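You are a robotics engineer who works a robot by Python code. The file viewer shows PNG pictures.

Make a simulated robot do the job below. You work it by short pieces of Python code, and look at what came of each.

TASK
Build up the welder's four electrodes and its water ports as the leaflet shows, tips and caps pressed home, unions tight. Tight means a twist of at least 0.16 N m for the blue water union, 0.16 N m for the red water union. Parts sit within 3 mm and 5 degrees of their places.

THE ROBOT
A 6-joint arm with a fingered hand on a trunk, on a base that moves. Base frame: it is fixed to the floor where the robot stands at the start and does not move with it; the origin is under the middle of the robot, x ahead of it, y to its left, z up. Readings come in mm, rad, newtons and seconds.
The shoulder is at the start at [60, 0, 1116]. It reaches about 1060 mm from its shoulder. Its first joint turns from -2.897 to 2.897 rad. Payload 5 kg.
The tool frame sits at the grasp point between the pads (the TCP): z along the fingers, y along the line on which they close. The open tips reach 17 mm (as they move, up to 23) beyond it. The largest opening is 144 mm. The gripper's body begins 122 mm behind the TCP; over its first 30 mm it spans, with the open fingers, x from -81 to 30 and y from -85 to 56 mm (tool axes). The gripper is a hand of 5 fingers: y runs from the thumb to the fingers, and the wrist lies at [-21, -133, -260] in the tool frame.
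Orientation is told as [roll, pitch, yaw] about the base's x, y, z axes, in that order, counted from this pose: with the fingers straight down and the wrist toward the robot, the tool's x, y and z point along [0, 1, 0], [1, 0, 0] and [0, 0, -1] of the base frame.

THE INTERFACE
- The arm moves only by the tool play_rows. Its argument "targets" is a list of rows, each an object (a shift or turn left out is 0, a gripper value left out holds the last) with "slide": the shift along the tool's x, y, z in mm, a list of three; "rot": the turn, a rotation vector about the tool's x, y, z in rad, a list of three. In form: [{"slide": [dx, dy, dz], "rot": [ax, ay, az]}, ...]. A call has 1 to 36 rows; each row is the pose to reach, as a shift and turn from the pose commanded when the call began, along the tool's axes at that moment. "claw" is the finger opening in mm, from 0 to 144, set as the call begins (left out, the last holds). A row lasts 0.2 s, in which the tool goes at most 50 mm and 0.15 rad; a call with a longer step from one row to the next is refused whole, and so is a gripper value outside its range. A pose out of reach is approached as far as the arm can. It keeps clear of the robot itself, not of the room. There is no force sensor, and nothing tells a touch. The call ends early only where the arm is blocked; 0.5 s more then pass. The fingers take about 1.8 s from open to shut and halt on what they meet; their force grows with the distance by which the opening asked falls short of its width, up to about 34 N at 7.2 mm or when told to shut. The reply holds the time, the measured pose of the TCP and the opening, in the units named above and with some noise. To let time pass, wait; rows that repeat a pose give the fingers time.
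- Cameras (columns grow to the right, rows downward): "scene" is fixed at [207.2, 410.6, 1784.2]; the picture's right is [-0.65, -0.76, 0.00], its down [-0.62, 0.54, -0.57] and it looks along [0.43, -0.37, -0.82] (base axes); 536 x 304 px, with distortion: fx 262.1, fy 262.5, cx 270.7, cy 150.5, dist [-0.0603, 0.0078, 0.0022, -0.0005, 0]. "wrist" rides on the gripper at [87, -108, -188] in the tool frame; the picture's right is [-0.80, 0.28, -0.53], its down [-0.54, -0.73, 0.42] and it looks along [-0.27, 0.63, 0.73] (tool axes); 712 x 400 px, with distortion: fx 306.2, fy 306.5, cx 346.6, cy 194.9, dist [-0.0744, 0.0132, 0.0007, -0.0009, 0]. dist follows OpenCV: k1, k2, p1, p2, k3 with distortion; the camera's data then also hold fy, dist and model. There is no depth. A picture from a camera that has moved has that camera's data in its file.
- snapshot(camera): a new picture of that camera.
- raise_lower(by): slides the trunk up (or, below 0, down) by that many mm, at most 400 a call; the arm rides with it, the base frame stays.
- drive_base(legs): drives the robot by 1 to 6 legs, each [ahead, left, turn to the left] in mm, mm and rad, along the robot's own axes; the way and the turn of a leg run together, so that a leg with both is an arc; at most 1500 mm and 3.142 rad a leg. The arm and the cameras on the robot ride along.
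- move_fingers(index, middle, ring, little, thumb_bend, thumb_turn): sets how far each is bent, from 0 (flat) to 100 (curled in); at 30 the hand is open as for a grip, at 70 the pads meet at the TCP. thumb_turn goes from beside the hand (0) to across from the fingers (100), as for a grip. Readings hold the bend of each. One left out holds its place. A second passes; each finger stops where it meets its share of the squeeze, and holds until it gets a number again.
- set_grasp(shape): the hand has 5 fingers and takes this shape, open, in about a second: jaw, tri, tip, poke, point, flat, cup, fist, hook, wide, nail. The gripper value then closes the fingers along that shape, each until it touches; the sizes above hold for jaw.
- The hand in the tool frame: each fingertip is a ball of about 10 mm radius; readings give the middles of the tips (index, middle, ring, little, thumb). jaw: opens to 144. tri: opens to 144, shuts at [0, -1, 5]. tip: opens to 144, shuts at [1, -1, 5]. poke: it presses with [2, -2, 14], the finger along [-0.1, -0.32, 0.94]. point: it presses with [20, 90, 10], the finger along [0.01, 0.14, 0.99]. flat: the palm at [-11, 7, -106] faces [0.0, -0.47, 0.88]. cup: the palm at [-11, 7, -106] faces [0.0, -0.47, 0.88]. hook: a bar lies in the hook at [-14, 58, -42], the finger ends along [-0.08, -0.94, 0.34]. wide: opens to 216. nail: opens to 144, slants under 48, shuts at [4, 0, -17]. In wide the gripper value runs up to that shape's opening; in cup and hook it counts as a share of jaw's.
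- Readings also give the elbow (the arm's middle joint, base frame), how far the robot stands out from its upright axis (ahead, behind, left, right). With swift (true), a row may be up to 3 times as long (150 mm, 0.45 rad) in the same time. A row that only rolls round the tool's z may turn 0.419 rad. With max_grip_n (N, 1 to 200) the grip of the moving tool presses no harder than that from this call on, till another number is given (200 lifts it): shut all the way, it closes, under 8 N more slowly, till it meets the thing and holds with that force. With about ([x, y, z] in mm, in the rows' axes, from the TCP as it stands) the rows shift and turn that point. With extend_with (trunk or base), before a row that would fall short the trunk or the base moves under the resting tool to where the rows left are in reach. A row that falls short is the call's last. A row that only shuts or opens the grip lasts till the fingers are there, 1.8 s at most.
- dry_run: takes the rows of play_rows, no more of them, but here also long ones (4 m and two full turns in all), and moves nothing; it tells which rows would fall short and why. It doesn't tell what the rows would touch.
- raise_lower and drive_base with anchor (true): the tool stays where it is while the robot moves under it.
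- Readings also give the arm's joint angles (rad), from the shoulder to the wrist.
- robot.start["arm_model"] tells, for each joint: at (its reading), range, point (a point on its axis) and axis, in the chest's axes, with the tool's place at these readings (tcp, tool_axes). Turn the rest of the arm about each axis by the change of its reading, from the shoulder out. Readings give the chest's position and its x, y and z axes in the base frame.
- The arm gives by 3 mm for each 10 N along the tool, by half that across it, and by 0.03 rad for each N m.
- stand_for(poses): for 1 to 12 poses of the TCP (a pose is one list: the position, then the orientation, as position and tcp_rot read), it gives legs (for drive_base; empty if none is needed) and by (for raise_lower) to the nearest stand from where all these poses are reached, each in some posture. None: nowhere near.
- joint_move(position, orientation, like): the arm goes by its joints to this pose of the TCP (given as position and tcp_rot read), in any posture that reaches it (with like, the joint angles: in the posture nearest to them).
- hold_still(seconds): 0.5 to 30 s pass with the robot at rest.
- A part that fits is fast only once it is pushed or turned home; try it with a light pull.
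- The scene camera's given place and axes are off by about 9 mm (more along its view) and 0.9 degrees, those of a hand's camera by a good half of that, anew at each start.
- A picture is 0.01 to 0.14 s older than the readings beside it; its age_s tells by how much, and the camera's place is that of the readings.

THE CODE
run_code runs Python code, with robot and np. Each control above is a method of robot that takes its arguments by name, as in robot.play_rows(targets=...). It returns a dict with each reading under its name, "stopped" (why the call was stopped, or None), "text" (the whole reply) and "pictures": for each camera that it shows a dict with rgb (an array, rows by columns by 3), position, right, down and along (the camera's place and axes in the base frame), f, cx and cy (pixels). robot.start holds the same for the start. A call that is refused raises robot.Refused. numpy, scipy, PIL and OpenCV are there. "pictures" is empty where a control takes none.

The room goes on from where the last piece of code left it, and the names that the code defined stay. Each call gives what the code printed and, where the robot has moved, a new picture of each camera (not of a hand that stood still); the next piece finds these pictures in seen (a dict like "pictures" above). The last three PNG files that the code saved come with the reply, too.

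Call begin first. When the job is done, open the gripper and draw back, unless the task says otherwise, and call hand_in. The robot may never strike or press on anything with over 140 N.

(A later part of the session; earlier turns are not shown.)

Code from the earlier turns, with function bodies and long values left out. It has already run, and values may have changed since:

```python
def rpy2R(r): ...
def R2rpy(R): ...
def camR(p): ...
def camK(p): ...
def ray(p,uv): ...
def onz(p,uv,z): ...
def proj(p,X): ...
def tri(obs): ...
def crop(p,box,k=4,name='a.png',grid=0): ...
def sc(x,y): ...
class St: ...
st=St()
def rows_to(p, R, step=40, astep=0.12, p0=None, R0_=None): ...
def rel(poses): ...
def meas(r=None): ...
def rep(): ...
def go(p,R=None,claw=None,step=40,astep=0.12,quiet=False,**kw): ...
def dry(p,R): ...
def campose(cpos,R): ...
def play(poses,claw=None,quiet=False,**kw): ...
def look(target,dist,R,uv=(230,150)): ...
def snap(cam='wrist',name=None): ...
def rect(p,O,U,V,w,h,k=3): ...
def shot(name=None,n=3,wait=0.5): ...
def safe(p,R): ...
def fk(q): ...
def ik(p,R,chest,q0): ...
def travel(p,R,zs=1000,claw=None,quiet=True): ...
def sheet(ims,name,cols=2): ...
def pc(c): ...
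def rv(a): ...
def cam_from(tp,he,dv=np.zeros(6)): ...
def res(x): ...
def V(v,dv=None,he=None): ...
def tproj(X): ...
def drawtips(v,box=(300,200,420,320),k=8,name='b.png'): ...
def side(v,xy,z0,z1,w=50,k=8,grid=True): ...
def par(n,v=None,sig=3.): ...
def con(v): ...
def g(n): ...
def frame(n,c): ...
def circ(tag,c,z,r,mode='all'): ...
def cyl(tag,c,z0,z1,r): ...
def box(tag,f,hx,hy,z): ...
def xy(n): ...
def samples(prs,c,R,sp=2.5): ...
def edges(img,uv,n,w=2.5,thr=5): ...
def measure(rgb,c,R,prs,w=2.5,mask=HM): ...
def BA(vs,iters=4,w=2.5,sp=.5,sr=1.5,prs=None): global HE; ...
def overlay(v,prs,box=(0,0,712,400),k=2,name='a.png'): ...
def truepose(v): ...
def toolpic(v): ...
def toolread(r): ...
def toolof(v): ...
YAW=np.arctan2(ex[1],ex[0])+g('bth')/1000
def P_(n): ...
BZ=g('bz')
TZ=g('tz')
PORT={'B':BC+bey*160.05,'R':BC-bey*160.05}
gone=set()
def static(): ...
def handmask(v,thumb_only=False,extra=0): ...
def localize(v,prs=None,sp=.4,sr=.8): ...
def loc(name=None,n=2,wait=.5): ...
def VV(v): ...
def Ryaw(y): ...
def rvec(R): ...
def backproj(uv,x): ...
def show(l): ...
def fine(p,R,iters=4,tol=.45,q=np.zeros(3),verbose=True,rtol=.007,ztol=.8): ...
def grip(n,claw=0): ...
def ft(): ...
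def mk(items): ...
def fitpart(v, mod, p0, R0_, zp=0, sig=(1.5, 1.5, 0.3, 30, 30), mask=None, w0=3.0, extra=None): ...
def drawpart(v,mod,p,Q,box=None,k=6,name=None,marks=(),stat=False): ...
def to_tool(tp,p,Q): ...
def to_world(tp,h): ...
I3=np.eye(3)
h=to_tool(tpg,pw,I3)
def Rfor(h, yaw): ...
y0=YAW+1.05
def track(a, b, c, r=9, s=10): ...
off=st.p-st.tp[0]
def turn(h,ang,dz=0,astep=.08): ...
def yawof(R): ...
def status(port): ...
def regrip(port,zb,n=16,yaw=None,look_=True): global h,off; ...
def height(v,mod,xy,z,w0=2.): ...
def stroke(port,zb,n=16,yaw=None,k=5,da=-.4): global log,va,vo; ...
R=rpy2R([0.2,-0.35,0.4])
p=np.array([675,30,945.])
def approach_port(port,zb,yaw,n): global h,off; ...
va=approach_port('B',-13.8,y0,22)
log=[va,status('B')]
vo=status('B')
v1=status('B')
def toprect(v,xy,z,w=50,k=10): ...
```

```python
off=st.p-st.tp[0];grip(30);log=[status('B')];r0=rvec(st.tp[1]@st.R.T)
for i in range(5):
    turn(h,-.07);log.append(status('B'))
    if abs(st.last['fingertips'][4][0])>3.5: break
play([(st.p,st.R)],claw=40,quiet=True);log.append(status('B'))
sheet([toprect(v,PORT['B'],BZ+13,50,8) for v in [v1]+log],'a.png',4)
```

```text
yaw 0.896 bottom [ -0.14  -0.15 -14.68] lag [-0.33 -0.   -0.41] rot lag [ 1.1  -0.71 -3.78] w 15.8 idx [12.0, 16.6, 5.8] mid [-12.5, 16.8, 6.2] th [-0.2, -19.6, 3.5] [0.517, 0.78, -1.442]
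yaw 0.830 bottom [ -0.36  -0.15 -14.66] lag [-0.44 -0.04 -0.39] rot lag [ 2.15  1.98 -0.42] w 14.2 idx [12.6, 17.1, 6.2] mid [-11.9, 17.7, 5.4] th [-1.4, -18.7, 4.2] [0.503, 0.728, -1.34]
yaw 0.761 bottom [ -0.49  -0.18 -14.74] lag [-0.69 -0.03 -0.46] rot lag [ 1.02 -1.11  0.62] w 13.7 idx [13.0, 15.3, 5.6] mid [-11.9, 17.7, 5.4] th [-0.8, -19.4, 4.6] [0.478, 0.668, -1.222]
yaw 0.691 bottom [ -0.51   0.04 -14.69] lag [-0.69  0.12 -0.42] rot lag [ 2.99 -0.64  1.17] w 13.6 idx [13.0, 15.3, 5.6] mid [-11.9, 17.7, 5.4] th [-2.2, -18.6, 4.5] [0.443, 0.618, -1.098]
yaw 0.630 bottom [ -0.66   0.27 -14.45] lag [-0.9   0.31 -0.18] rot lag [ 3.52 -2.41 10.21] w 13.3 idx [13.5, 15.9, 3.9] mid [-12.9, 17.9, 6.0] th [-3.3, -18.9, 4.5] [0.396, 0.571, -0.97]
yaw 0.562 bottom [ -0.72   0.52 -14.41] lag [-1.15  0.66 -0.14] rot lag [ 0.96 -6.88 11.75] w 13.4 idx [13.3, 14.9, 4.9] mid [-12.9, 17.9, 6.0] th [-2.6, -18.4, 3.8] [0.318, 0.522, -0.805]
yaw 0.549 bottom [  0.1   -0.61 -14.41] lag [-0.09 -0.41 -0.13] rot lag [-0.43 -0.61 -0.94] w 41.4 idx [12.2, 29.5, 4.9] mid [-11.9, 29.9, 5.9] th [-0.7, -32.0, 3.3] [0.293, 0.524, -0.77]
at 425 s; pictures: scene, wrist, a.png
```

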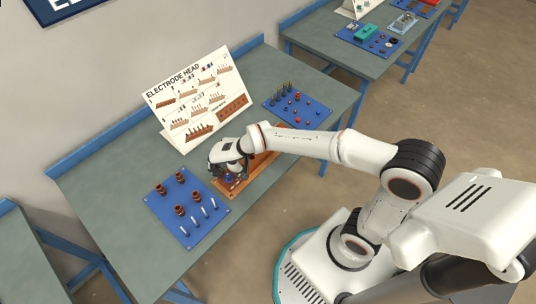

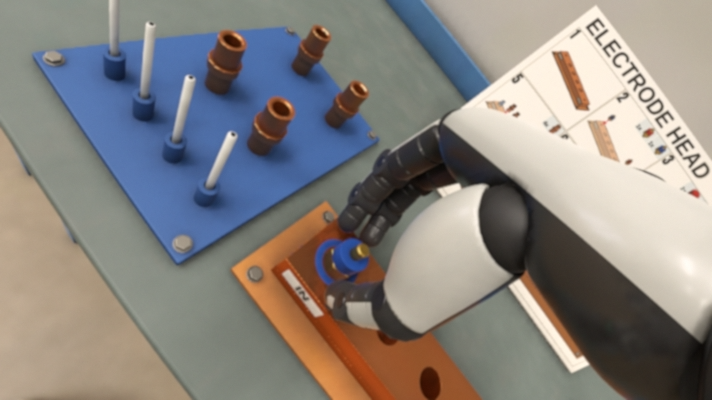

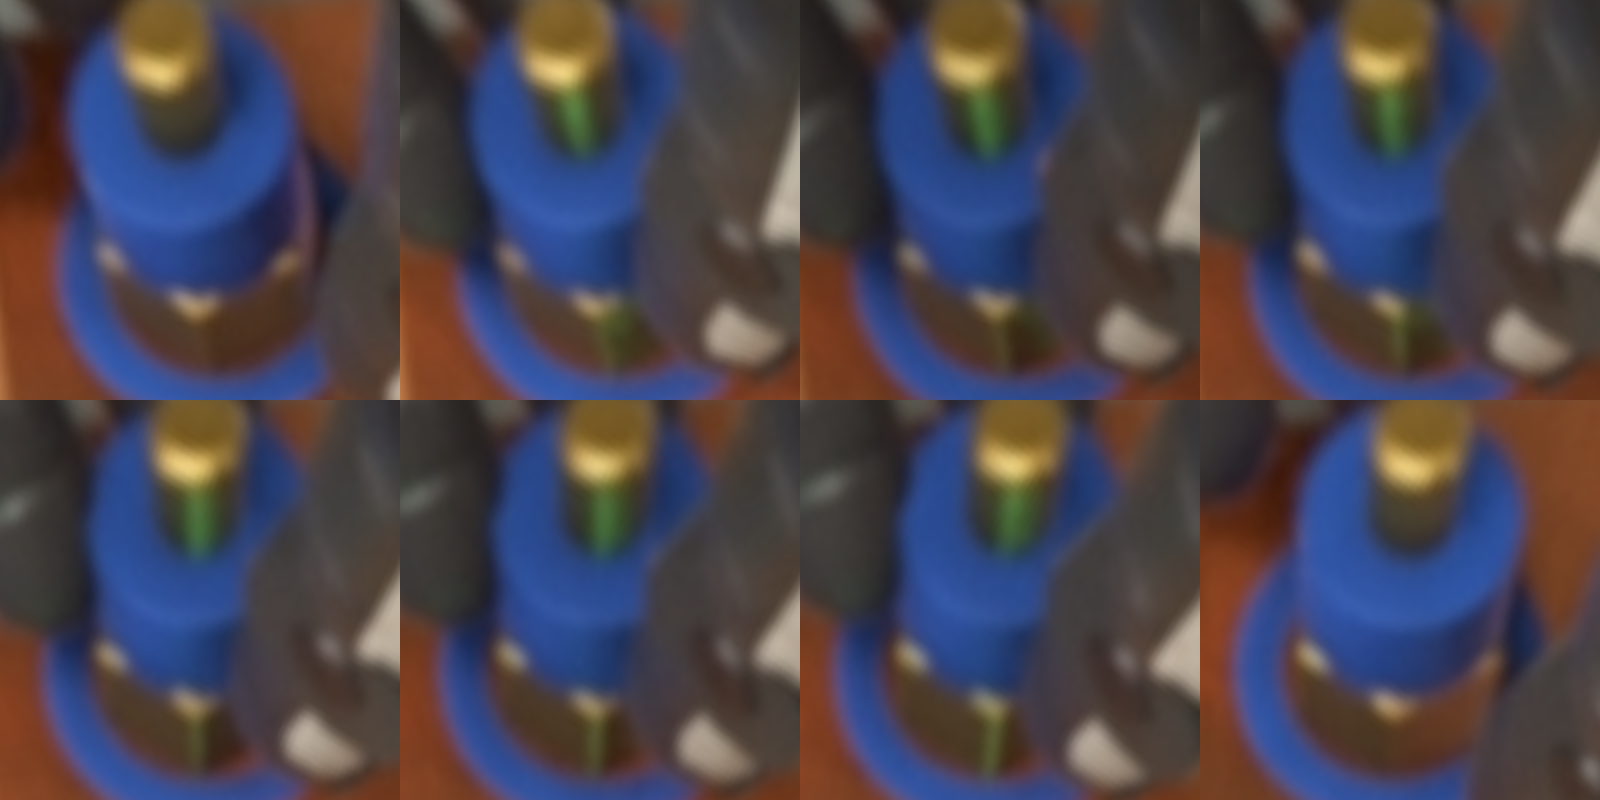

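```python
def pre(xy,z,yaw,q,claw,zs=1000,hover=35):
    R=Ryaw(yaw);p=np.r_[xy,z];q=np.array([q[0],q[1],0.])
    t=dry(p-R@q,R)
    assert t.startswith('every'),t
    travel(p-R@q+[0,0,hover],R,zs=zs,claw=claw);fine(p+[0,0,hover],R,q=q,iters=1,verbose=False,tol=.8,ztol=1.5)
    go(st.p+[0,0,-hover+1],step=10,quiet=True);e=fine(p,R,q=q,verbose=False);print('pre e',e,st.v['fit'],ft());return st.v
go(st.p+[0,0,45],step=10,quiet=True)
v0=pre(P_('unR'),898,YAW-.9,(0,1.0),42)
gone.add('unR');pw=np.r_[P_('unR'),TZ]
grip(7);grip(16);loc();v2=st.v;print(ft());h=to_tool(st.tp,pw,I3)
go(st.p+[0,0,25],step=5,quiet=True);loc();v3=st.v;print(ft(),h[0],track(v0,v3,(362,251),6,5))
sheet([np.array(crop(v,(315,215,395,295),6,None,10)) for v in(v0,v2,v3)],'a.png',3)
```

```text
pre e [-0.5   0.4   0.32] (201, 0.21, array([0.1 , 0.12, 0.19])) w 42.7 idx [11.6, 31.5, 4.6] mid [-12.0, 31.1, 6.0] th [0.6, -32.2, 4.2]
w 17.3 idx [11.7, 16.7, 4.7] mid [-11.3, 16.4, 6.0] th [2.0, -21.6, 4.2]
w 16.2 idx [11.7, 16.7, 4.7] mid [-13.5, 16.8, 5.9] th [0.6, -19.7, 3.7] [ 0.    0.2  38.85] (array([1., 0.]), 0.88)
at 444 s; pictures: scene, wrist, a.png
```

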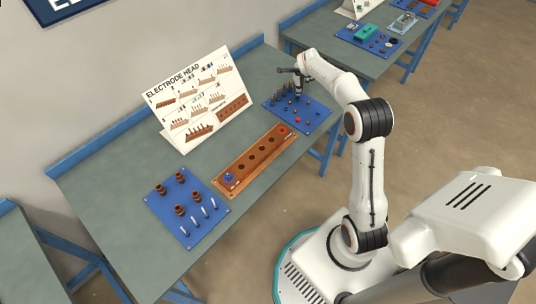

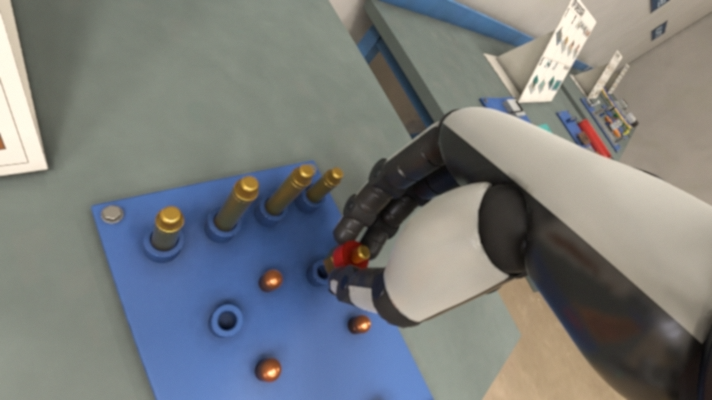

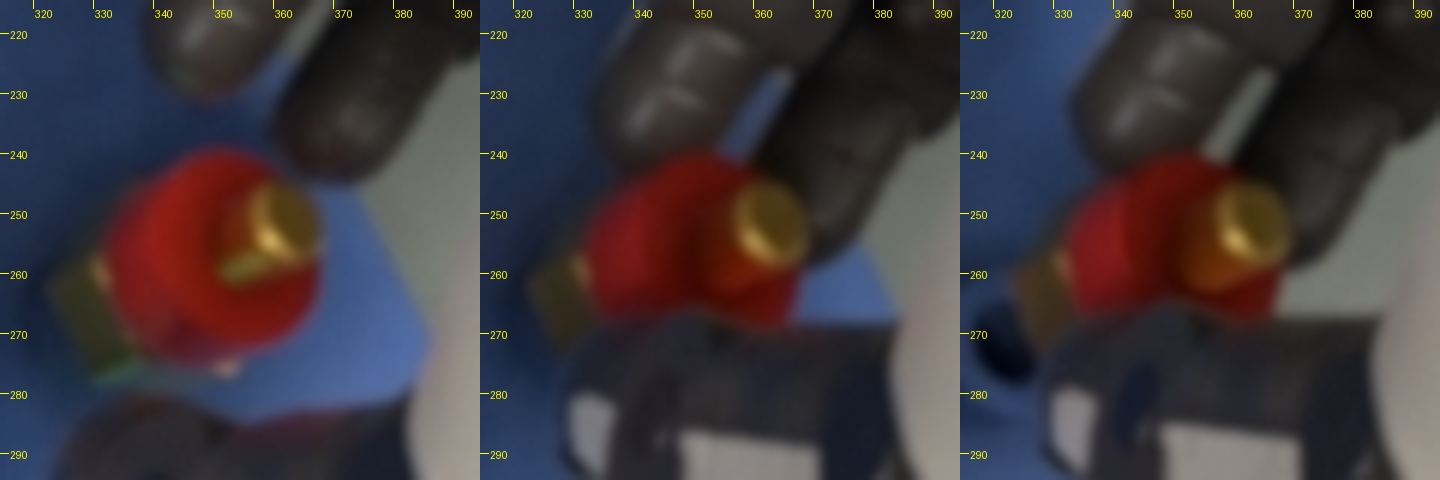

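```python
def descend(h,xy,zref,dist,step=2,trackpt=None,maxlag=1.3,maxshift=2.5,correct=True,r=9):
    global off
    vref=st.v;off=st.p-st.tp[0];log=[vref];d=0
    while d<dist-1e-6:
        s_=min(step,dist-d);d+=s_;go(st.p+[0,0,-s_],quiet=True,step=2.5);loc();b=to_world(st.tp,h)[0];lag=st.tp[0]-(st.p-off);log.append(st.v)
        sh=track(vref,st.v,trackpt,r) if trackpt is not None else (np.zeros(2),0)
        print(' bottom',b-np.r_[xy,zref],'lag',lag,'shift',sh,'w',st.last['width'])
        if lag[2]>maxlag or np.linalg.norm(sh[0])>maxshift: break
    return log
y1=0.85;h[0][:2]=[-.1,.4];R=Rfor(h,y1);tgt=np.r_[PORT['R'],BZ+3];pt=tgt-R@h[0];print(dry(pt,R)[:25],dry(pt,Ryaw(-1.15))[:25])
travel(pt+[0,0,12],R,zs=1000)
fine(tgt+[0,0,6],R,q=h[0],iters=1,verbose=False);print(fine(tgt,R,q=h[0],verbose=False),track(v3,st.v,(362,251),6,5))
log=descend(h,PORT['R'],BZ,17,2,(362,251))
sheet([np.array(crop(v,(305,215,385,295),6,None,10)) for v in(v3,log[0],log[-1])],'a.png',3)
```

```text
every row is in reach
fin every row is in reach
fin
[0.09 0.24 0.59] (array([-1.5, -2. ]), 0.82)
 bottom [ 0.85 -0.19  1.05] lag [0.92 0.07 0.64] shift (array([0., 0.]), 1.0) w 16.5
 bottom [ 0.4  -0.48 -1.18] lag [ 0.5  -0.23  0.41] shift (array([0., 0.]), 1.0) w 16.5
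 bottom [ 0.43 -0.   -2.98] lag [0.55 0.25 0.6 ] shift (array([0.25, 0.25]), 0.99) w 16.3
 bottom [ 0.54 -0.3  -5.37] lag [ 0.69 -0.07  0.22] shift (array([0.5, 0.5]), 0.99) w 16.3
 bottom [ 0.04 -0.39 -7.41] lag [ 0.16 -0.16  0.17] shift (array([0.25, 0.25]), 0.99) w 16.3
 bottom [ 0.11  0.13 -8.67] lag [0.23 0.36 0.92] shift (array([0.25, 0.25]), 0.99) w 16.3
 bottom [-0.14  0.3  -9.98] lag [-0.05  0.54  1.6 ] shift (array([ 0.25, -0.25]), 0.99) w 16.4
at 461 s; pictures: scene, wrist, a.png
```

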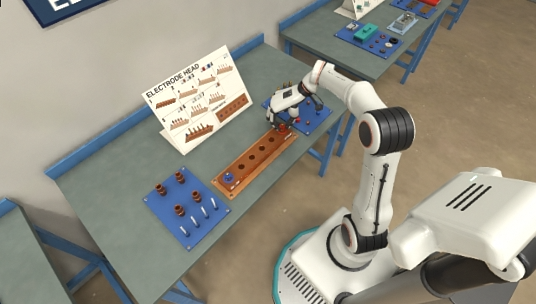

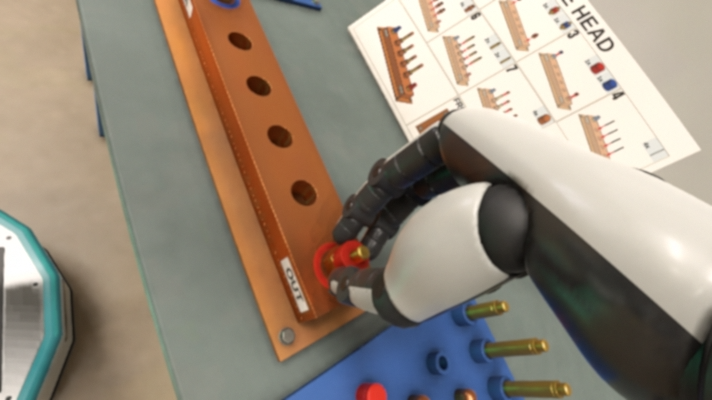

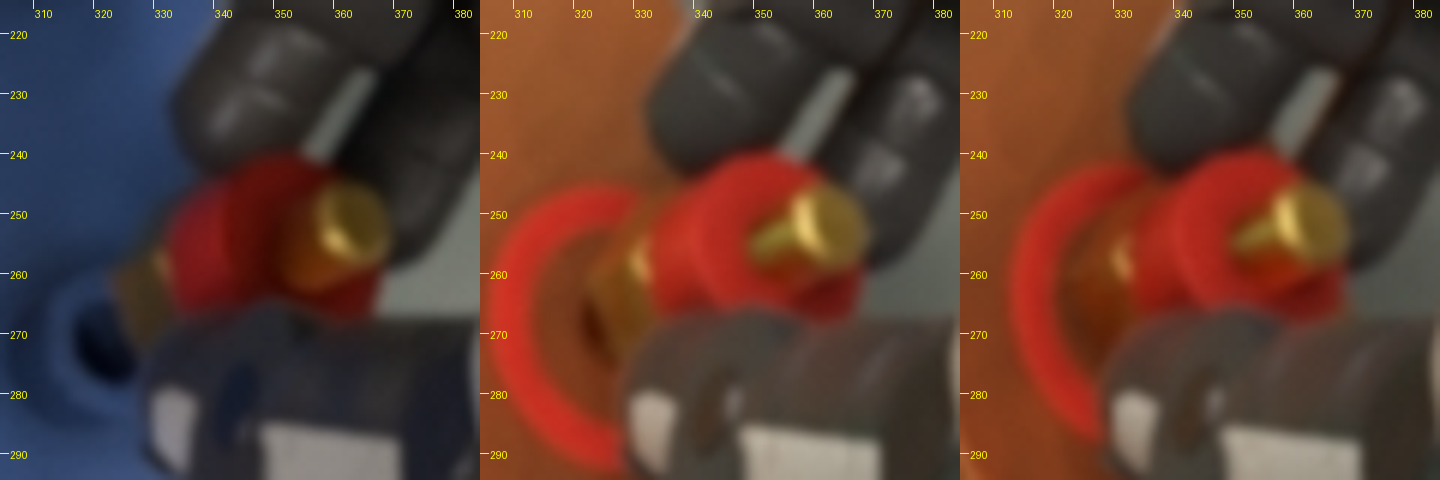

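```python
def status(port,quiet=False):
    loc();b=to_world(st.tp,h)[0];st.lag=st.tp[0]-(st.p-off);st.rl=1000*rvec(st.tp[1]@st.R.T)
    if not quiet: print('yaw %.3f'%yawof(st.tp[1]),'bottom',b-np.r_[PORT[port],BZ],'lag',st.lag,'rot lag',st.rl,ft())
    return st.v
def run_stroke(port,k=5,da=-.4,quiet=True):
    lg=[status(port,quiet)];rl=[]
    for i in range(k):
        turn(h,da,dz=-.06);lg.append(status(port,quiet));rl.append(round(st.rl[2],1))
        if np.linalg.norm(st.lag[:2])>2.2 or abs(st.last['fingertips'][4][0])>3.2 or st.rl[2]>8.5: print('tight sign',st.lag,st.rl,ft());return lg,True
    print(' rot lags',rl,'lag',st.lag);return lg,False
go(st.p+[0,0,-.7],quiet=True)
lg,t=run_stroke('R',quiet=False);keep=[lg[0],lg[-1]]
zb=-10.6
for j in range(3):
    if t: break
    vo,va=regrip('R',zb,yaw=y1);print('height',height(va,'un',PORT['R'],BZ+zb));lg,t=run_stroke('R');keep+=[lg[0],lg[-1]];zb-=.45
sheet([np.array(crop(v,(305,215,385,295),5,None,10)) for v in keep],'a.png',4)
```

```text
yaw 0.848 bottom [  0.06   0.16 -10.09] lag [0.12 0.39 2.2 ] rot lag [ 0.32  3.38 -1.93] w 16.3 idx [11.5, 16.6, 5.0] mid [-11.3, 17.4, 4.7] th [0.3, -21.5, 3.3]
yaw 0.449 bottom [  0.14   0.45 -10.1 ] lag [0.11 0.65 2.25] rot lag [ 1.03  1.1  -1.22] w 16.4 idx [12.7, 16.1, 4.5] mid [-11.3, 17.4, 4.7] th [0.3, -21.5, 3.3]
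yaw 0.050 bottom [  0.47   0.29 -10.13] lag [0.6  0.62 2.27] rot lag [-2.12  5.08  0.08] w 17.0 idx [12.0, 15.8, 5.0] mid [-12.2, 16.1, 5.2] th [0.3, -21.5, 3.3]
yaw -0.351 bottom [  1.08  -0.06 -10.43] lag [0.99 0.27 2.03] rot lag [-2.33 -0.39 -0.9 ] w 17.3 idx [12.0, 15.8, 5.0] mid [-12.2, 16.1, 5.2] th [0.3, -21.5, 3.3]
yaw -0.753 bottom [  0.51  -0.43 -10.39] lag [0.48 0.02 2.13] rot lag [-5.57  0.96 -3.24] w 17.4 idx [12.0, 15.8, 5.0] mid [-12.2, 16.1, 5.2] th [1.5, -20.9, 4.0]
yaw -1.153 bottom [  0.5   -0.22 -10.14] lag [0.45 0.24 2.44] rot lag [-5.79  0.59 -3.38] w 16.0 idx [12.0, 15.8, 5.0] mid [-12.2, 16.1, 5.2] th [0.0, -21.3, 3.8]
 rot lags [np.float64(-1.2), np.float64(0.1), np.float64(-0.9), np.float64(-3.2), np.float64(-3.4)] lag [0.45 0.24 2.44]
yaw -1.150 bottom [ -0.33  -0.5  -11.13] lag [-0.32 -0.02  0.25] rot lag [-6.03  1.96 -0.04] w 39.7 idx [12.3, 29.3, 5.3] mid [-11.9, 29.7, 4.8] th [0.2, -32.0, 4.8]
height (np.float64(-9.85), (57, 0.47))
 rot lags [np.float64(-2.0), np.float64(-0.2), np.float64(-4.0), np.float64(-3.1), np.float64(-2.4)] lag [-0.94  1.19  1.  ]
yaw -1.149 bottom [ -0.07   0.29 -12.17] lag [-0.17  0.8  -1.37] rot lag [-2.58  3.81 -2.23] w 39.2 idx [13.5, 30.2, 6.4] mid [-12.6, 29.8, 4.5] th [-0.2, -31.3, 4.3]
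height (np.float64(-10.21), (58, 0.42))
 rot lags [np.float64(-5.4), np.float64(-2.7), np.float64(-5.9), np.float64(-0.6), np.float64(-3.8)] lag [ 0.2  -0.13  0.51]
yaw -1.156 bottom [  0.87  -1.24 -12.95] lag [ 0.31 -0.88 -0.69] rot lag [-1.95 -4.23 -5.9 ] w 39.8 idx [12.0, 30.1, 6.3] mid [-11.7, 29.9, 4.4] th [0.5, -31.6, 4.6]
height (np.float64(-10.45), (58, 0.39))
 rot lags [np.float64(-7.8), np.float64(-6.4), np.float64(-4.1), np.float64(-1.8), np.float64(-8.4)] lag [-0.    0.22  0.96]
at 533 s; pictures: scene, wrist, a.png
```

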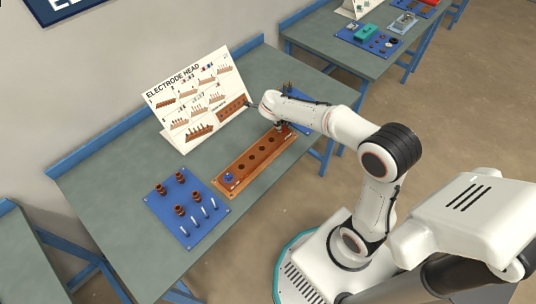

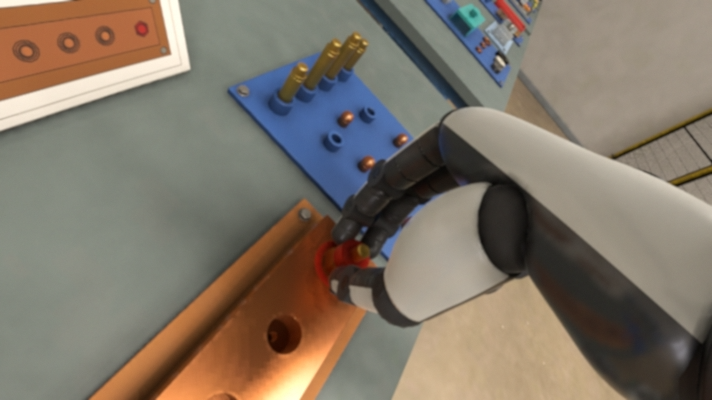

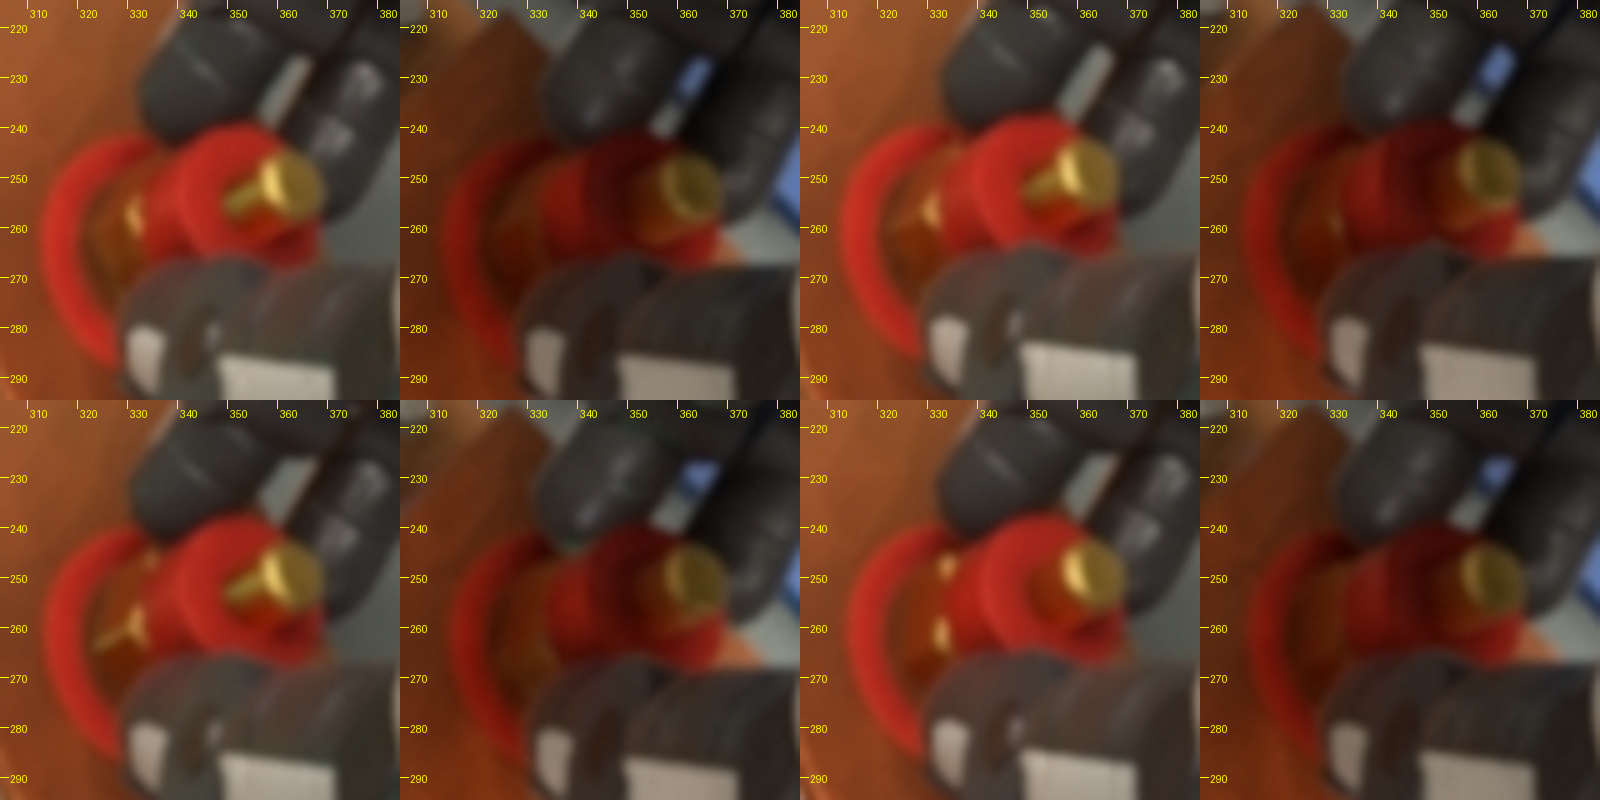

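```python
keep=[];zb=-11.7
for j in range(5):
    vo,va=regrip('R',zb,yaw=y1);print('height',height(va,'un',PORT['R'],BZ+zb));lg,t=run_stroke('R');keep+=[lg[0],lg[2]];zb-=.4
    if t: break
sheet([np.array(crop(v,(305,215,385,295),4,None,10)) for v in keep],'a.png',4)
```

```text
yaw -1.155 bottom [  0.21  -1.13 -12.95] lag [ 0.11 -0.74 -0.66] rot lag [-2.13  3.75 -4.68] w 37.9 idx [12.0, 30.0, 5.3] mid [-13.3, 29.8, 5.8] th [-0.2, -31.6, 4.9]
height (np.float64(-11.01), (58, 0.38))
 rot lags [np.float64(-6.4), np.float64(-3.4), np.float64(-0.1), np.float64(-5.0), np.float64(-6.2)] lag [-0.06  0.19  1.25]
yaw -1.154 bottom [  0.23  -0.31 -12.32] lag [-0.09 -0.18  0.38] rot lag [-2.38 -2.59 -4.44] w 40.4 idx [12.1, 30.0, 4.9] mid [-12.8, 30.2, 5.1] th [0.2, -31.9, 4.1]
height (np.float64(-11.13), (57, 0.4))
 rot lags [np.float64(-5.2), np.float64(-3.4), np.float64(-0.0), np.float64(-3.7), np.float64(-2.3)] lag [-0.08  1.17  2.01]
yaw -1.147 bottom [  0.01  -0.58 -11.61] lag [-0.28 -0.14  1.13] rot lag [-1.91 -1.76 -2.42] w 38.5 idx [12.0, 29.9, 5.4] mid [-12.0, 29.8, 5.9] th [-0.2, -32.1, 4.6]
height (np.float64(-11.63), (58, 0.42))
 rot lags [np.float64(-8.2), np.float64(-3.9), np.float64(-6.4), np.float64(-6.3), np.float64(-7.9)] lag [0.88 0.34 1.15]
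yaw -1.157 bottom [ -0.09  -0.33 -12.  ] lag [ 0.38 -0.4   1.3 ] rot lag [-1.23 -1.34 -7.17] w 40.6 idx [13.4, 29.8, 4.6] mid [-12.4, 29.8, 4.9] th [0.2, -32.3, 4.4]
height (np.float64(-12.17), (57, 0.45))
 rot lags [np.float64(-0.2), np.float64(-5.4), np.float64(-6.2), np.float64(-1.9), np.float64(-5.2)] lag [-0.75  0.35  0.67]
yaw -1.156 bottom [ -0.36  -0.68 -14.4 ] lag [-0.57 -0.47 -1.3 ] rot lag [-6.91  0.63 -6.07] w 40.0 idx [11.8, 29.8, 6.1] mid [-13.7, 30.3, 5.0] th [0.6, -31.4, 4.0]
height (np.float64(-12.49), (59, 0.38))
 rot lags [np.float64(0.2), np.float64(-4.9), np.float64(-0.7), np.float64(-6.4), np.float64(-4.5)] lag [-0.54  0.66  0.74]
at 644 s; pictures: scene, wrist, a.png
```

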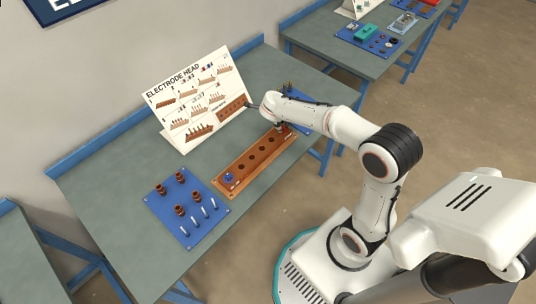

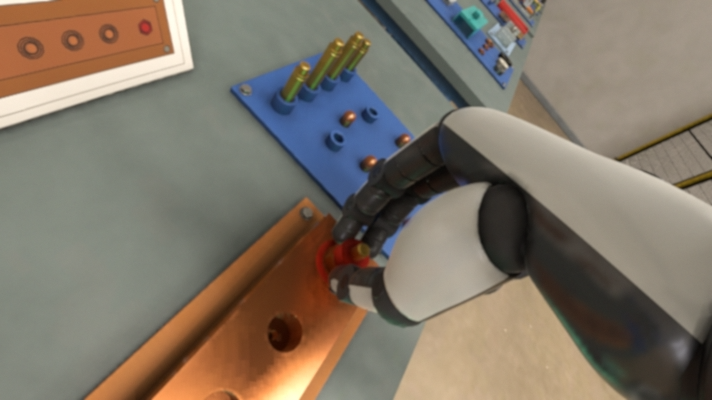

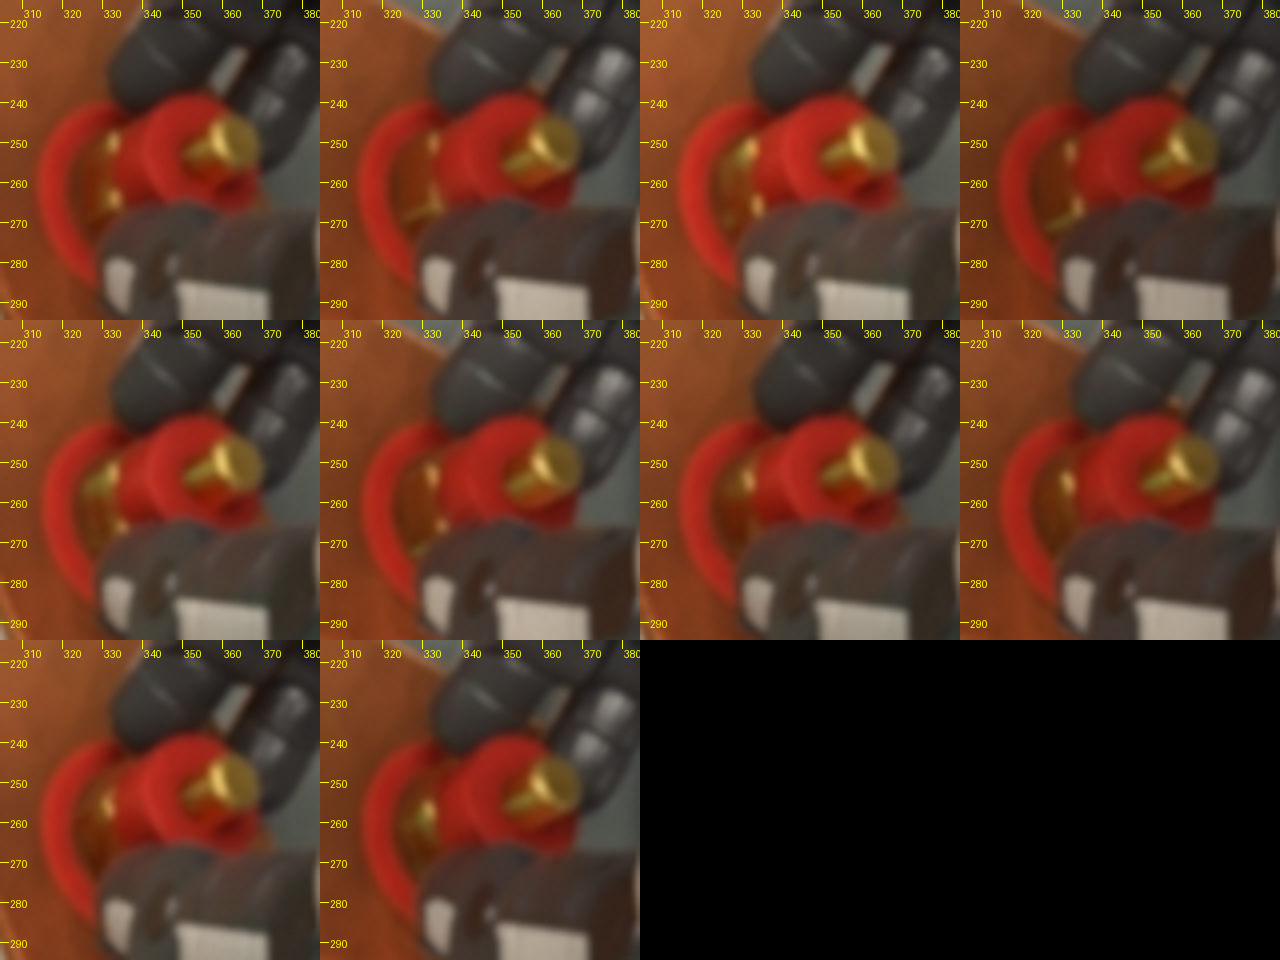

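```python
vo,va=regrip('R',-13.7,n=24,yaw=y1);print('height',height(va,'un',PORT['R'],BZ-13.3))
log=[status('R')]
for i in range(13):
    turn(h,-.15);log.append(status('R'))
    if np.linalg.norm(st.lag[:2])>2.2 or abs(st.last['fingertips'][4][0])>2.8 or st.rl[2]>5: break
sheet([toprect(v,PORT['R'],BZ+13,50,6) for v in [va]+log],'a.png',5)
```

```text
yaw -1.147 bottom [ -0.21   0.14 -15.27] lag [-0.51  0.27 -1.04] rot lag [-1.85 -0.4  -4.01] w 39.5 idx [11.2, 29.8, 6.0] mid [-12.6, 30.4, 4.7] th [0.1, -31.6, 4.6]
height (np.float64(-12.93), (56, 0.38))
yaw 0.849 bottom [ -0.24   0.04 -14.52] lag [-0.17 -0.02  1.01] rot lag [-0.76  5.21 -7.63] w 16.1 idx [12.7, 16.3, 6.3] mid [-11.6, 17.1, 5.4] th [0.2, -20.0, 3.6]
yaw 0.704 bottom [  0.09   0.2  -14.55] lag [-0.05  0.24  0.98] rot lag [-3.5  -0.26 -2.66] w 15.0 idx [13.1, 14.9, 5.5] mid [-13.1, 16.0, 5.6] th [0.1, -19.9, 3.9]
yaw 0.557 bottom [ -0.37   0.41 -14.5 ] lag [-0.38  0.39  1.03] rot lag [-1.92  2.95  0.17] w 14.9 idx [13.1, 14.9, 5.5] mid [-13.1, 16.0, 5.6] th [-0.6, -19.5, 3.3]
yaw 0.403 bottom [ -0.11   0.07 -14.58] lag [-0.17  0.07  0.95] rot lag [-2.32  1.84 -4.32] w 15.1 idx [12.6, 15.9, 5.4] mid [-13.1, 16.0, 5.6] th [0.2, -20.0, 4.2]
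yaw 0.253 bottom [ -0.02   0.11 -14.59] lag [-0.21  0.19  0.93] rot lag [-4.15 -1.51 -3.78] w 15.4 idx [12.6, 15.9, 5.4] mid [-13.1, 16.0, 5.6] th [0.2, -20.0, 4.2]
yaw 0.101 bottom [ -0.13   0.44 -14.32] lag [-0.29  0.35  1.2 ] rot lag [-0.09 -1.   -5.81] w 14.4 idx [12.6, 15.9, 5.4] mid [-13.1, 16.0, 5.6] th [-0.3, -18.9, 3.7]
yaw -0.045 bottom [  0.04   0.91 -14.49] lag [-0.19  0.73  1.03] rot lag [ 2.25 -2.48 -1.58] w 14.6 idx [13.0, 15.2, 6.1] mid [-12.9, 18.2, 4.9] th [-0.9, -19.1, 3.8]
yaw -0.190 bottom [  0.34   1.   -14.66] lag [0.12 0.86 0.86] rot lag [ 1.05 -2.33  2.86] w 14.7 idx [13.0, 15.2, 6.1] mid [-12.9, 18.2, 4.9] th [-0.9, -19.1, 3.8]
yaw -0.338 bottom [  0.71   0.98 -14.6 ] lag [0.47 1.03 0.91] rot lag [-3.93 -2.93  5.57] w 14.0 idx [11.9, 14.9, 5.7] mid [-11.3, 18.4, 5.2] th [-0.9, -19.1, 3.8]
at 666 s; pictures: scene, wrist, a.png
```

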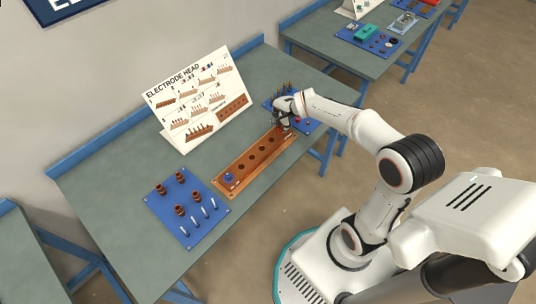

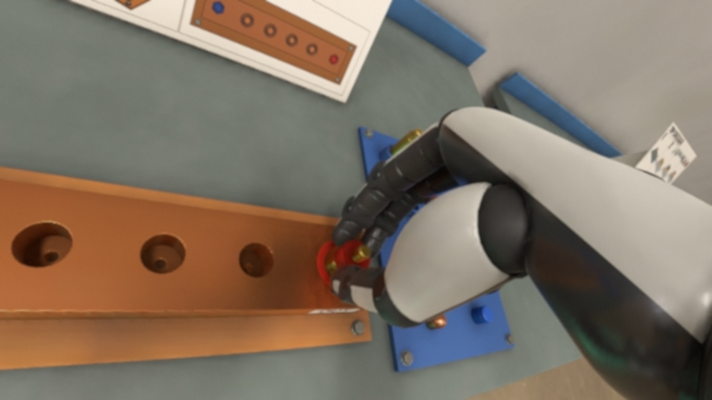

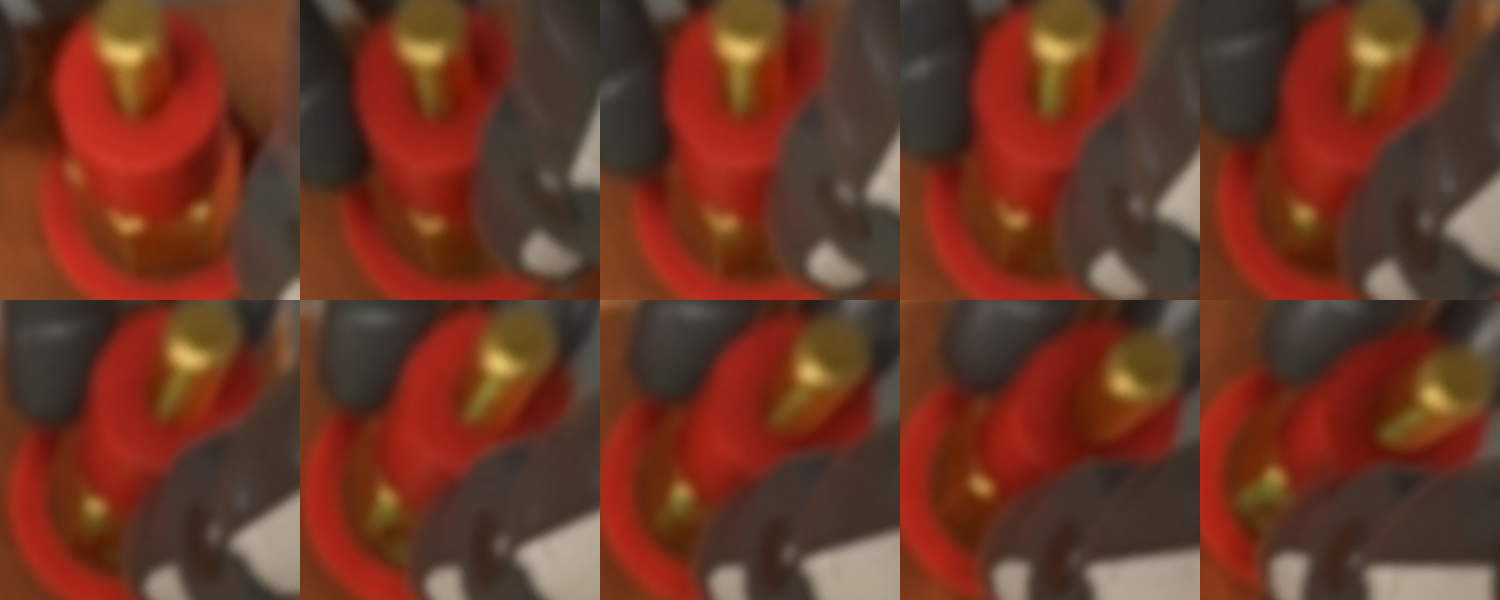

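```python
vo,va=regrip('R',-14.2,n=30,yaw=0.7);print('height',height(va,'un',PORT['R'],BZ-13.3))
go(st.p+[0,0,.8],quiet=True);log=[status('R')];r0=st.rl[2]
for i in range(7):
    turn(h,-.07);log.append(status('R'))
    if abs(st.last['fingertips'][4][0])>3 or st.rl[2]-r0>13 or np.linalg.norm(st.lag[:2])>2.2: break
play([(st.p,st.R)],claw=40,quiet=True);log.append(status('R'))
sheet([toprect(v,PORT['R'],BZ+13,50,6) for v in [va]+log],'a.png',5)
```

```text
yaw -0.346 bottom [  0.11   1.2  -14.01] lag [-0.11  1.23  0.31] rot lag [-3.12 -2.45 -2.73] w 40.6 idx [12.6, 31.3, 4.8] mid [-12.0, 30.2, 6.0] th [-0.5, -32.4, 3.8]
height (np.float64(-13.13), (56, 0.5))
yaw 0.696 bottom [ -0.51  -0.17 -14.48] lag [-0.23 -0.21  0.25] rot lag [-1.35 -0.63 -3.93] w 16.1 idx [13.4, 17.0, 4.7] mid [-12.7, 17.8, 5.0] th [-0.2, -18.9, 3.8]
yaw 0.631 bottom [ -0.79   0.23 -14.44] lag [-0.43  0.16  0.3 ] rot lag [-0.65  1.31  1.27] w 16.1 idx [13.8, 16.1, 5.4] mid [-13.3, 17.9, 5.3] th [-1.2, -19.5, 3.8]
yaw 0.559 bottom [ -1.12   0.65 -14.33] lag [-0.71  0.54  0.41] rot lag [ 0.52  2.81 -1.2 ] w 15.6 idx [13.8, 16.1, 5.4] mid [-13.3, 17.9, 5.3] th [-1.8, -19.2, 3.9]
yaw 0.489 bottom [ -0.82   0.91 -14.36] lag [-0.56  0.91  0.37] rot lag [-2.45 -1.38 -1.29] w 15.2 idx [12.7, 14.8, 5.2] mid [-11.9, 18.9, 5.3] th [-3.1, -20.1, 3.9]
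yaw 0.484 bottom [ -0.56  -0.23 -15.26] lag [-0.34 -0.17 -0.52] rot lag [-3.84 -2.2  -5.59] w 41.6 idx [12.6, 29.5, 5.3] mid [-11.8, 30.2, 5.8] th [0.0, -31.4, 3.8]
at 683 s; pictures: scene, wrist, a.png
```

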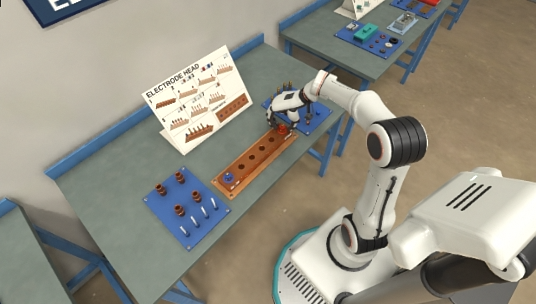

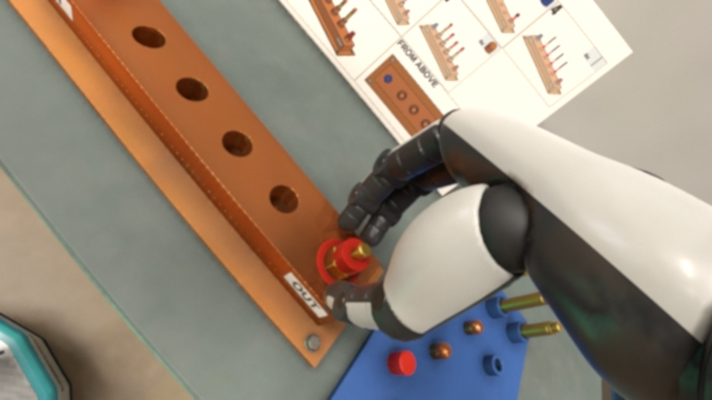

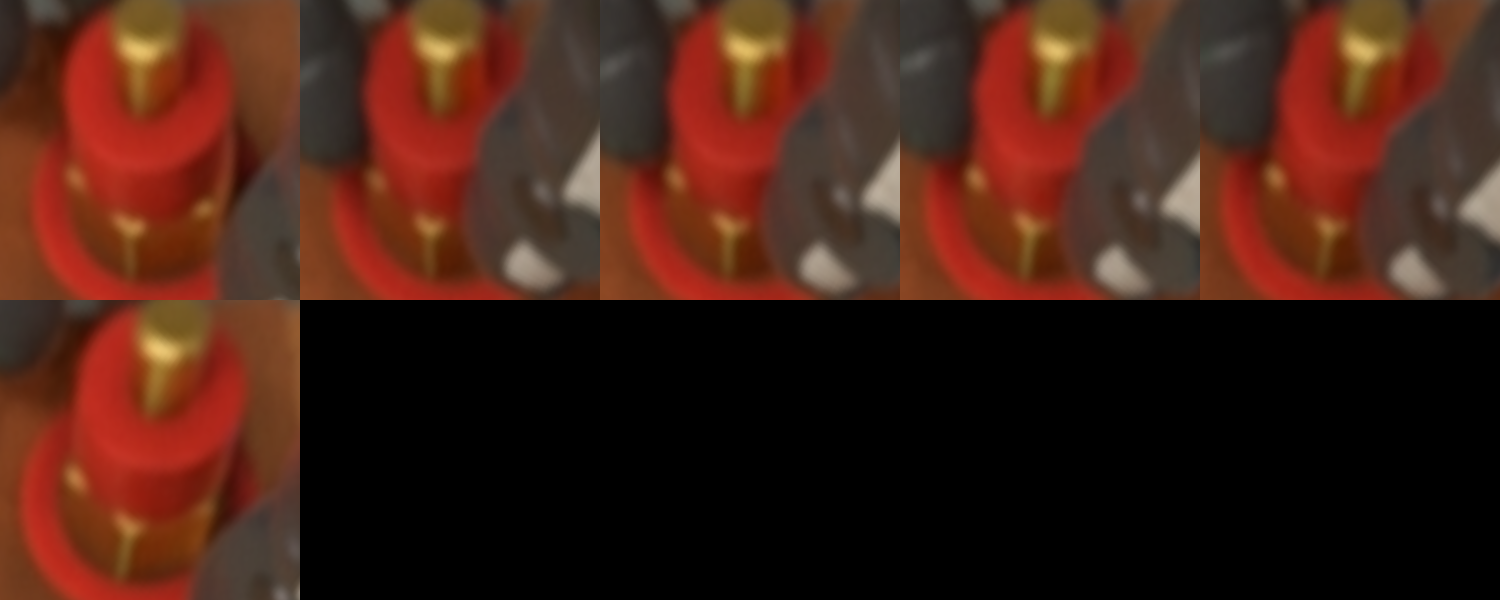

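```python
turn(h,0.6-yawof(st.R));fine(np.r_[PORT['R'],BZ-14.2],Ryaw(.6),q=h[0],verbose=False,tol=.35);off=st.p-st.tp[0];va=st.v
grip(32);log=[status('R')];r0=st.rl[2]
for i in range(8):
    turn(h,-.07);log.append(status('R'))
    if abs(st.last['fingertips'][4][0])>5 or st.rl[2]-r0>13 or np.linalg.norm(st.lag[:2])>2.5: break
play([(st.p,st.R)],claw=40,quiet=True);log.append(status('R'))
sheet([toprect(v,PORT['R'],BZ+13,50,6) for v in [va]+log],'a.png',5)
```

```text
yaw 0.605 bottom [ -0.29   0.47 -14.02] lag [-0.38  0.48 -0.06] rot lag [-3.28 -0.22 -2.17] w 17.0 idx [11.9, 16.9, 6.4] mid [-12.5, 17.8, 5.4] th [-0.4, -19.5, 4.2]
yaw 0.535 bottom [ -0.58   0.32 -14.44] lag [-0.71  0.04 -0.49] rot lag [ 4.31 -1.52 -2.43] w 15.9 idx [12.1, 16.1, 5.3] mid [-12.4, 16.4, 5.1] th [-1.0, -19.3, 3.0]
yaw 0.470 bottom [ -0.46  -0.2  -14.2 ] lag [-0.81 -0.25 -0.25] rot lag [-1.9  -7.06  2.64] w 15.4 idx [14.1, 16.7, 5.6] mid [-11.7, 17.4, 4.4] th [-0.7, -18.6, 3.4]
yaw 0.403 bottom [ -0.57   0.92 -14.09] lag [-0.88  0.66 -0.14] rot lag [ 3.56 -6.12  5.33] w 15.0 idx [13.1, 15.1, 4.3] mid [-13.0, 18.1, 5.1] th [-2.6, -19.5, 3.2]
yaw 0.333 bottom [ -0.75   1.28 -14.12] lag [-0.97  1.08 -0.16] rot lag [ 1.83 -3.83  5.68] w 14.6 idx [11.9, 14.7, 4.9] mid [-13.0, 18.1, 5.1] th [-2.6, -19.5, 3.2]
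yaw 0.267 bottom [ -0.56   1.16 -14.18] lag [-0.84  0.92 -0.23] rot lag [ 2.95 -5.26  9.36] w 15.4 idx [12.8, 15.9, 4.3] mid [-13.0, 18.1, 5.1] th [-1.2, -18.9, 3.4]
yaw 0.200 bottom [ -0.6    1.53 -14.05] lag [-0.92  1.28 -0.1 ] rot lag [ 2.98 -6.63 12.62] w 15.0 idx [12.8, 15.5, 5.0] mid [-13.0, 18.1, 5.1] th [-2.5, -19.5, 3.6]
yaw 0.188 bottom [  0.31   1.26 -13.37] lag [0.06 1.07 0.59] rot lag [ 1.88 -4.57  0.68] w 41.8 idx [14.1, 29.9, 4.6] mid [-12.0, 30.0, 5.4] th [0.0, -30.8, 4.2]
at 698 s; pictures: scene, wrist, a.png
```

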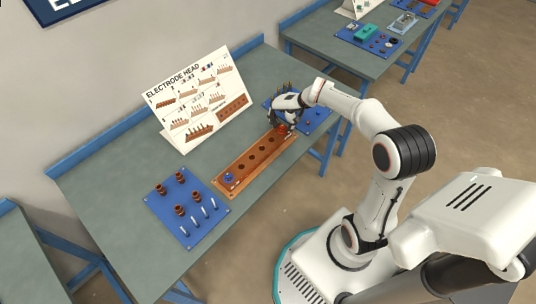

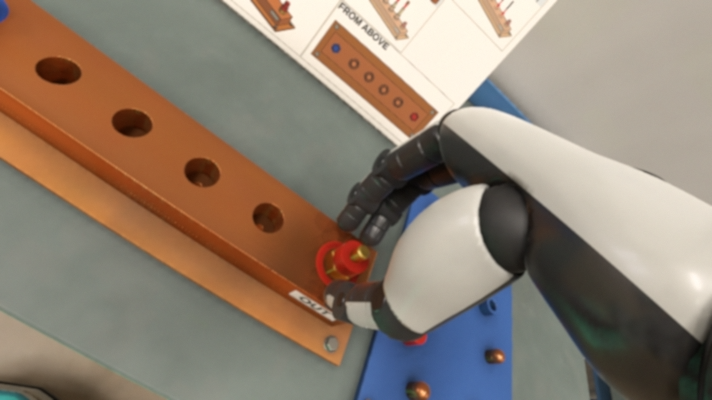

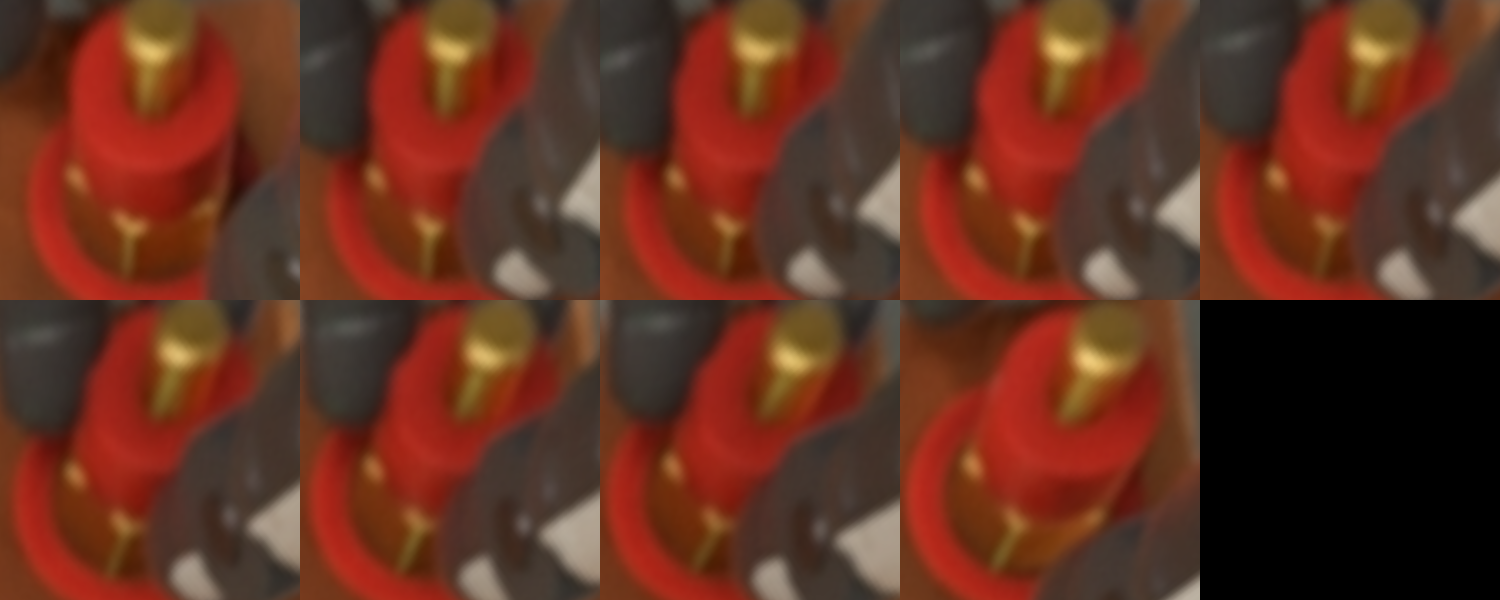

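```python
go(st.p+[0,0,45],step=10,quiet=True)
gone|={'portpB','portpR'}
v0=pre(P_('capB'),876.5,YAW,(0,1.2),34,zs=985)
gone.add('capB');pw=np.r_[P_('capB'),TZ]
grip(6);grip(16);loc();v2=st.v;print(ft());h=to_tool(st.tp,pw,I3)
go(st.p+[0,0,20],step=5,quiet=True);loc();v3=st.v;print(ft(),h[0])
B2=(315,215,395,295);ims=[]
for v,(p,Q) in((v0,(pw,I3)),(v2,(pw,I3)),(v3,to_world(v3['tp'],h))):
    ims.append(drawpart(v,'cap',p,Q,B2,6));p2,Q2=fitpart(v,'cap',p,Q,12,sig=(1.5,1.5,.3,20,20));print(v['pfit'])
sheet(ims,'a.png',3)
```

```text
pre e [-0.38  0.06  0.1 ] (380, 0.16, array([0.13, 0.08, 0.17])) w 34.2 idx [12.4, 26.7, 6.0] mid [-13.0, 27.2, 4.8] th [0.0, -28.6, 3.9]
w 10.1 idx [11.7, 14.5, 5.7] mid [-11.6, 14.6, 4.4] th [0.6, -15.5, 3.9]
w 10.1 idx [11.7, 14.5, 5.7] mid [-11.6, 14.6, 4.4] th [0.6, -15.5, 3.9] [ 0.25  0.7  18.02]
(27, 0.1, array([ 0.33, -0.45,  0.03,  4.84, -2.87]))
(15, 0.2, array([ 0.54, -0.52,  0.03,  3.84, -1.83]))
(15, 0.16, array([ 0.45, -0.68,  0.03,  1.98, -1.92]))
at 712 s; pictures: scene, wrist, a.png
```

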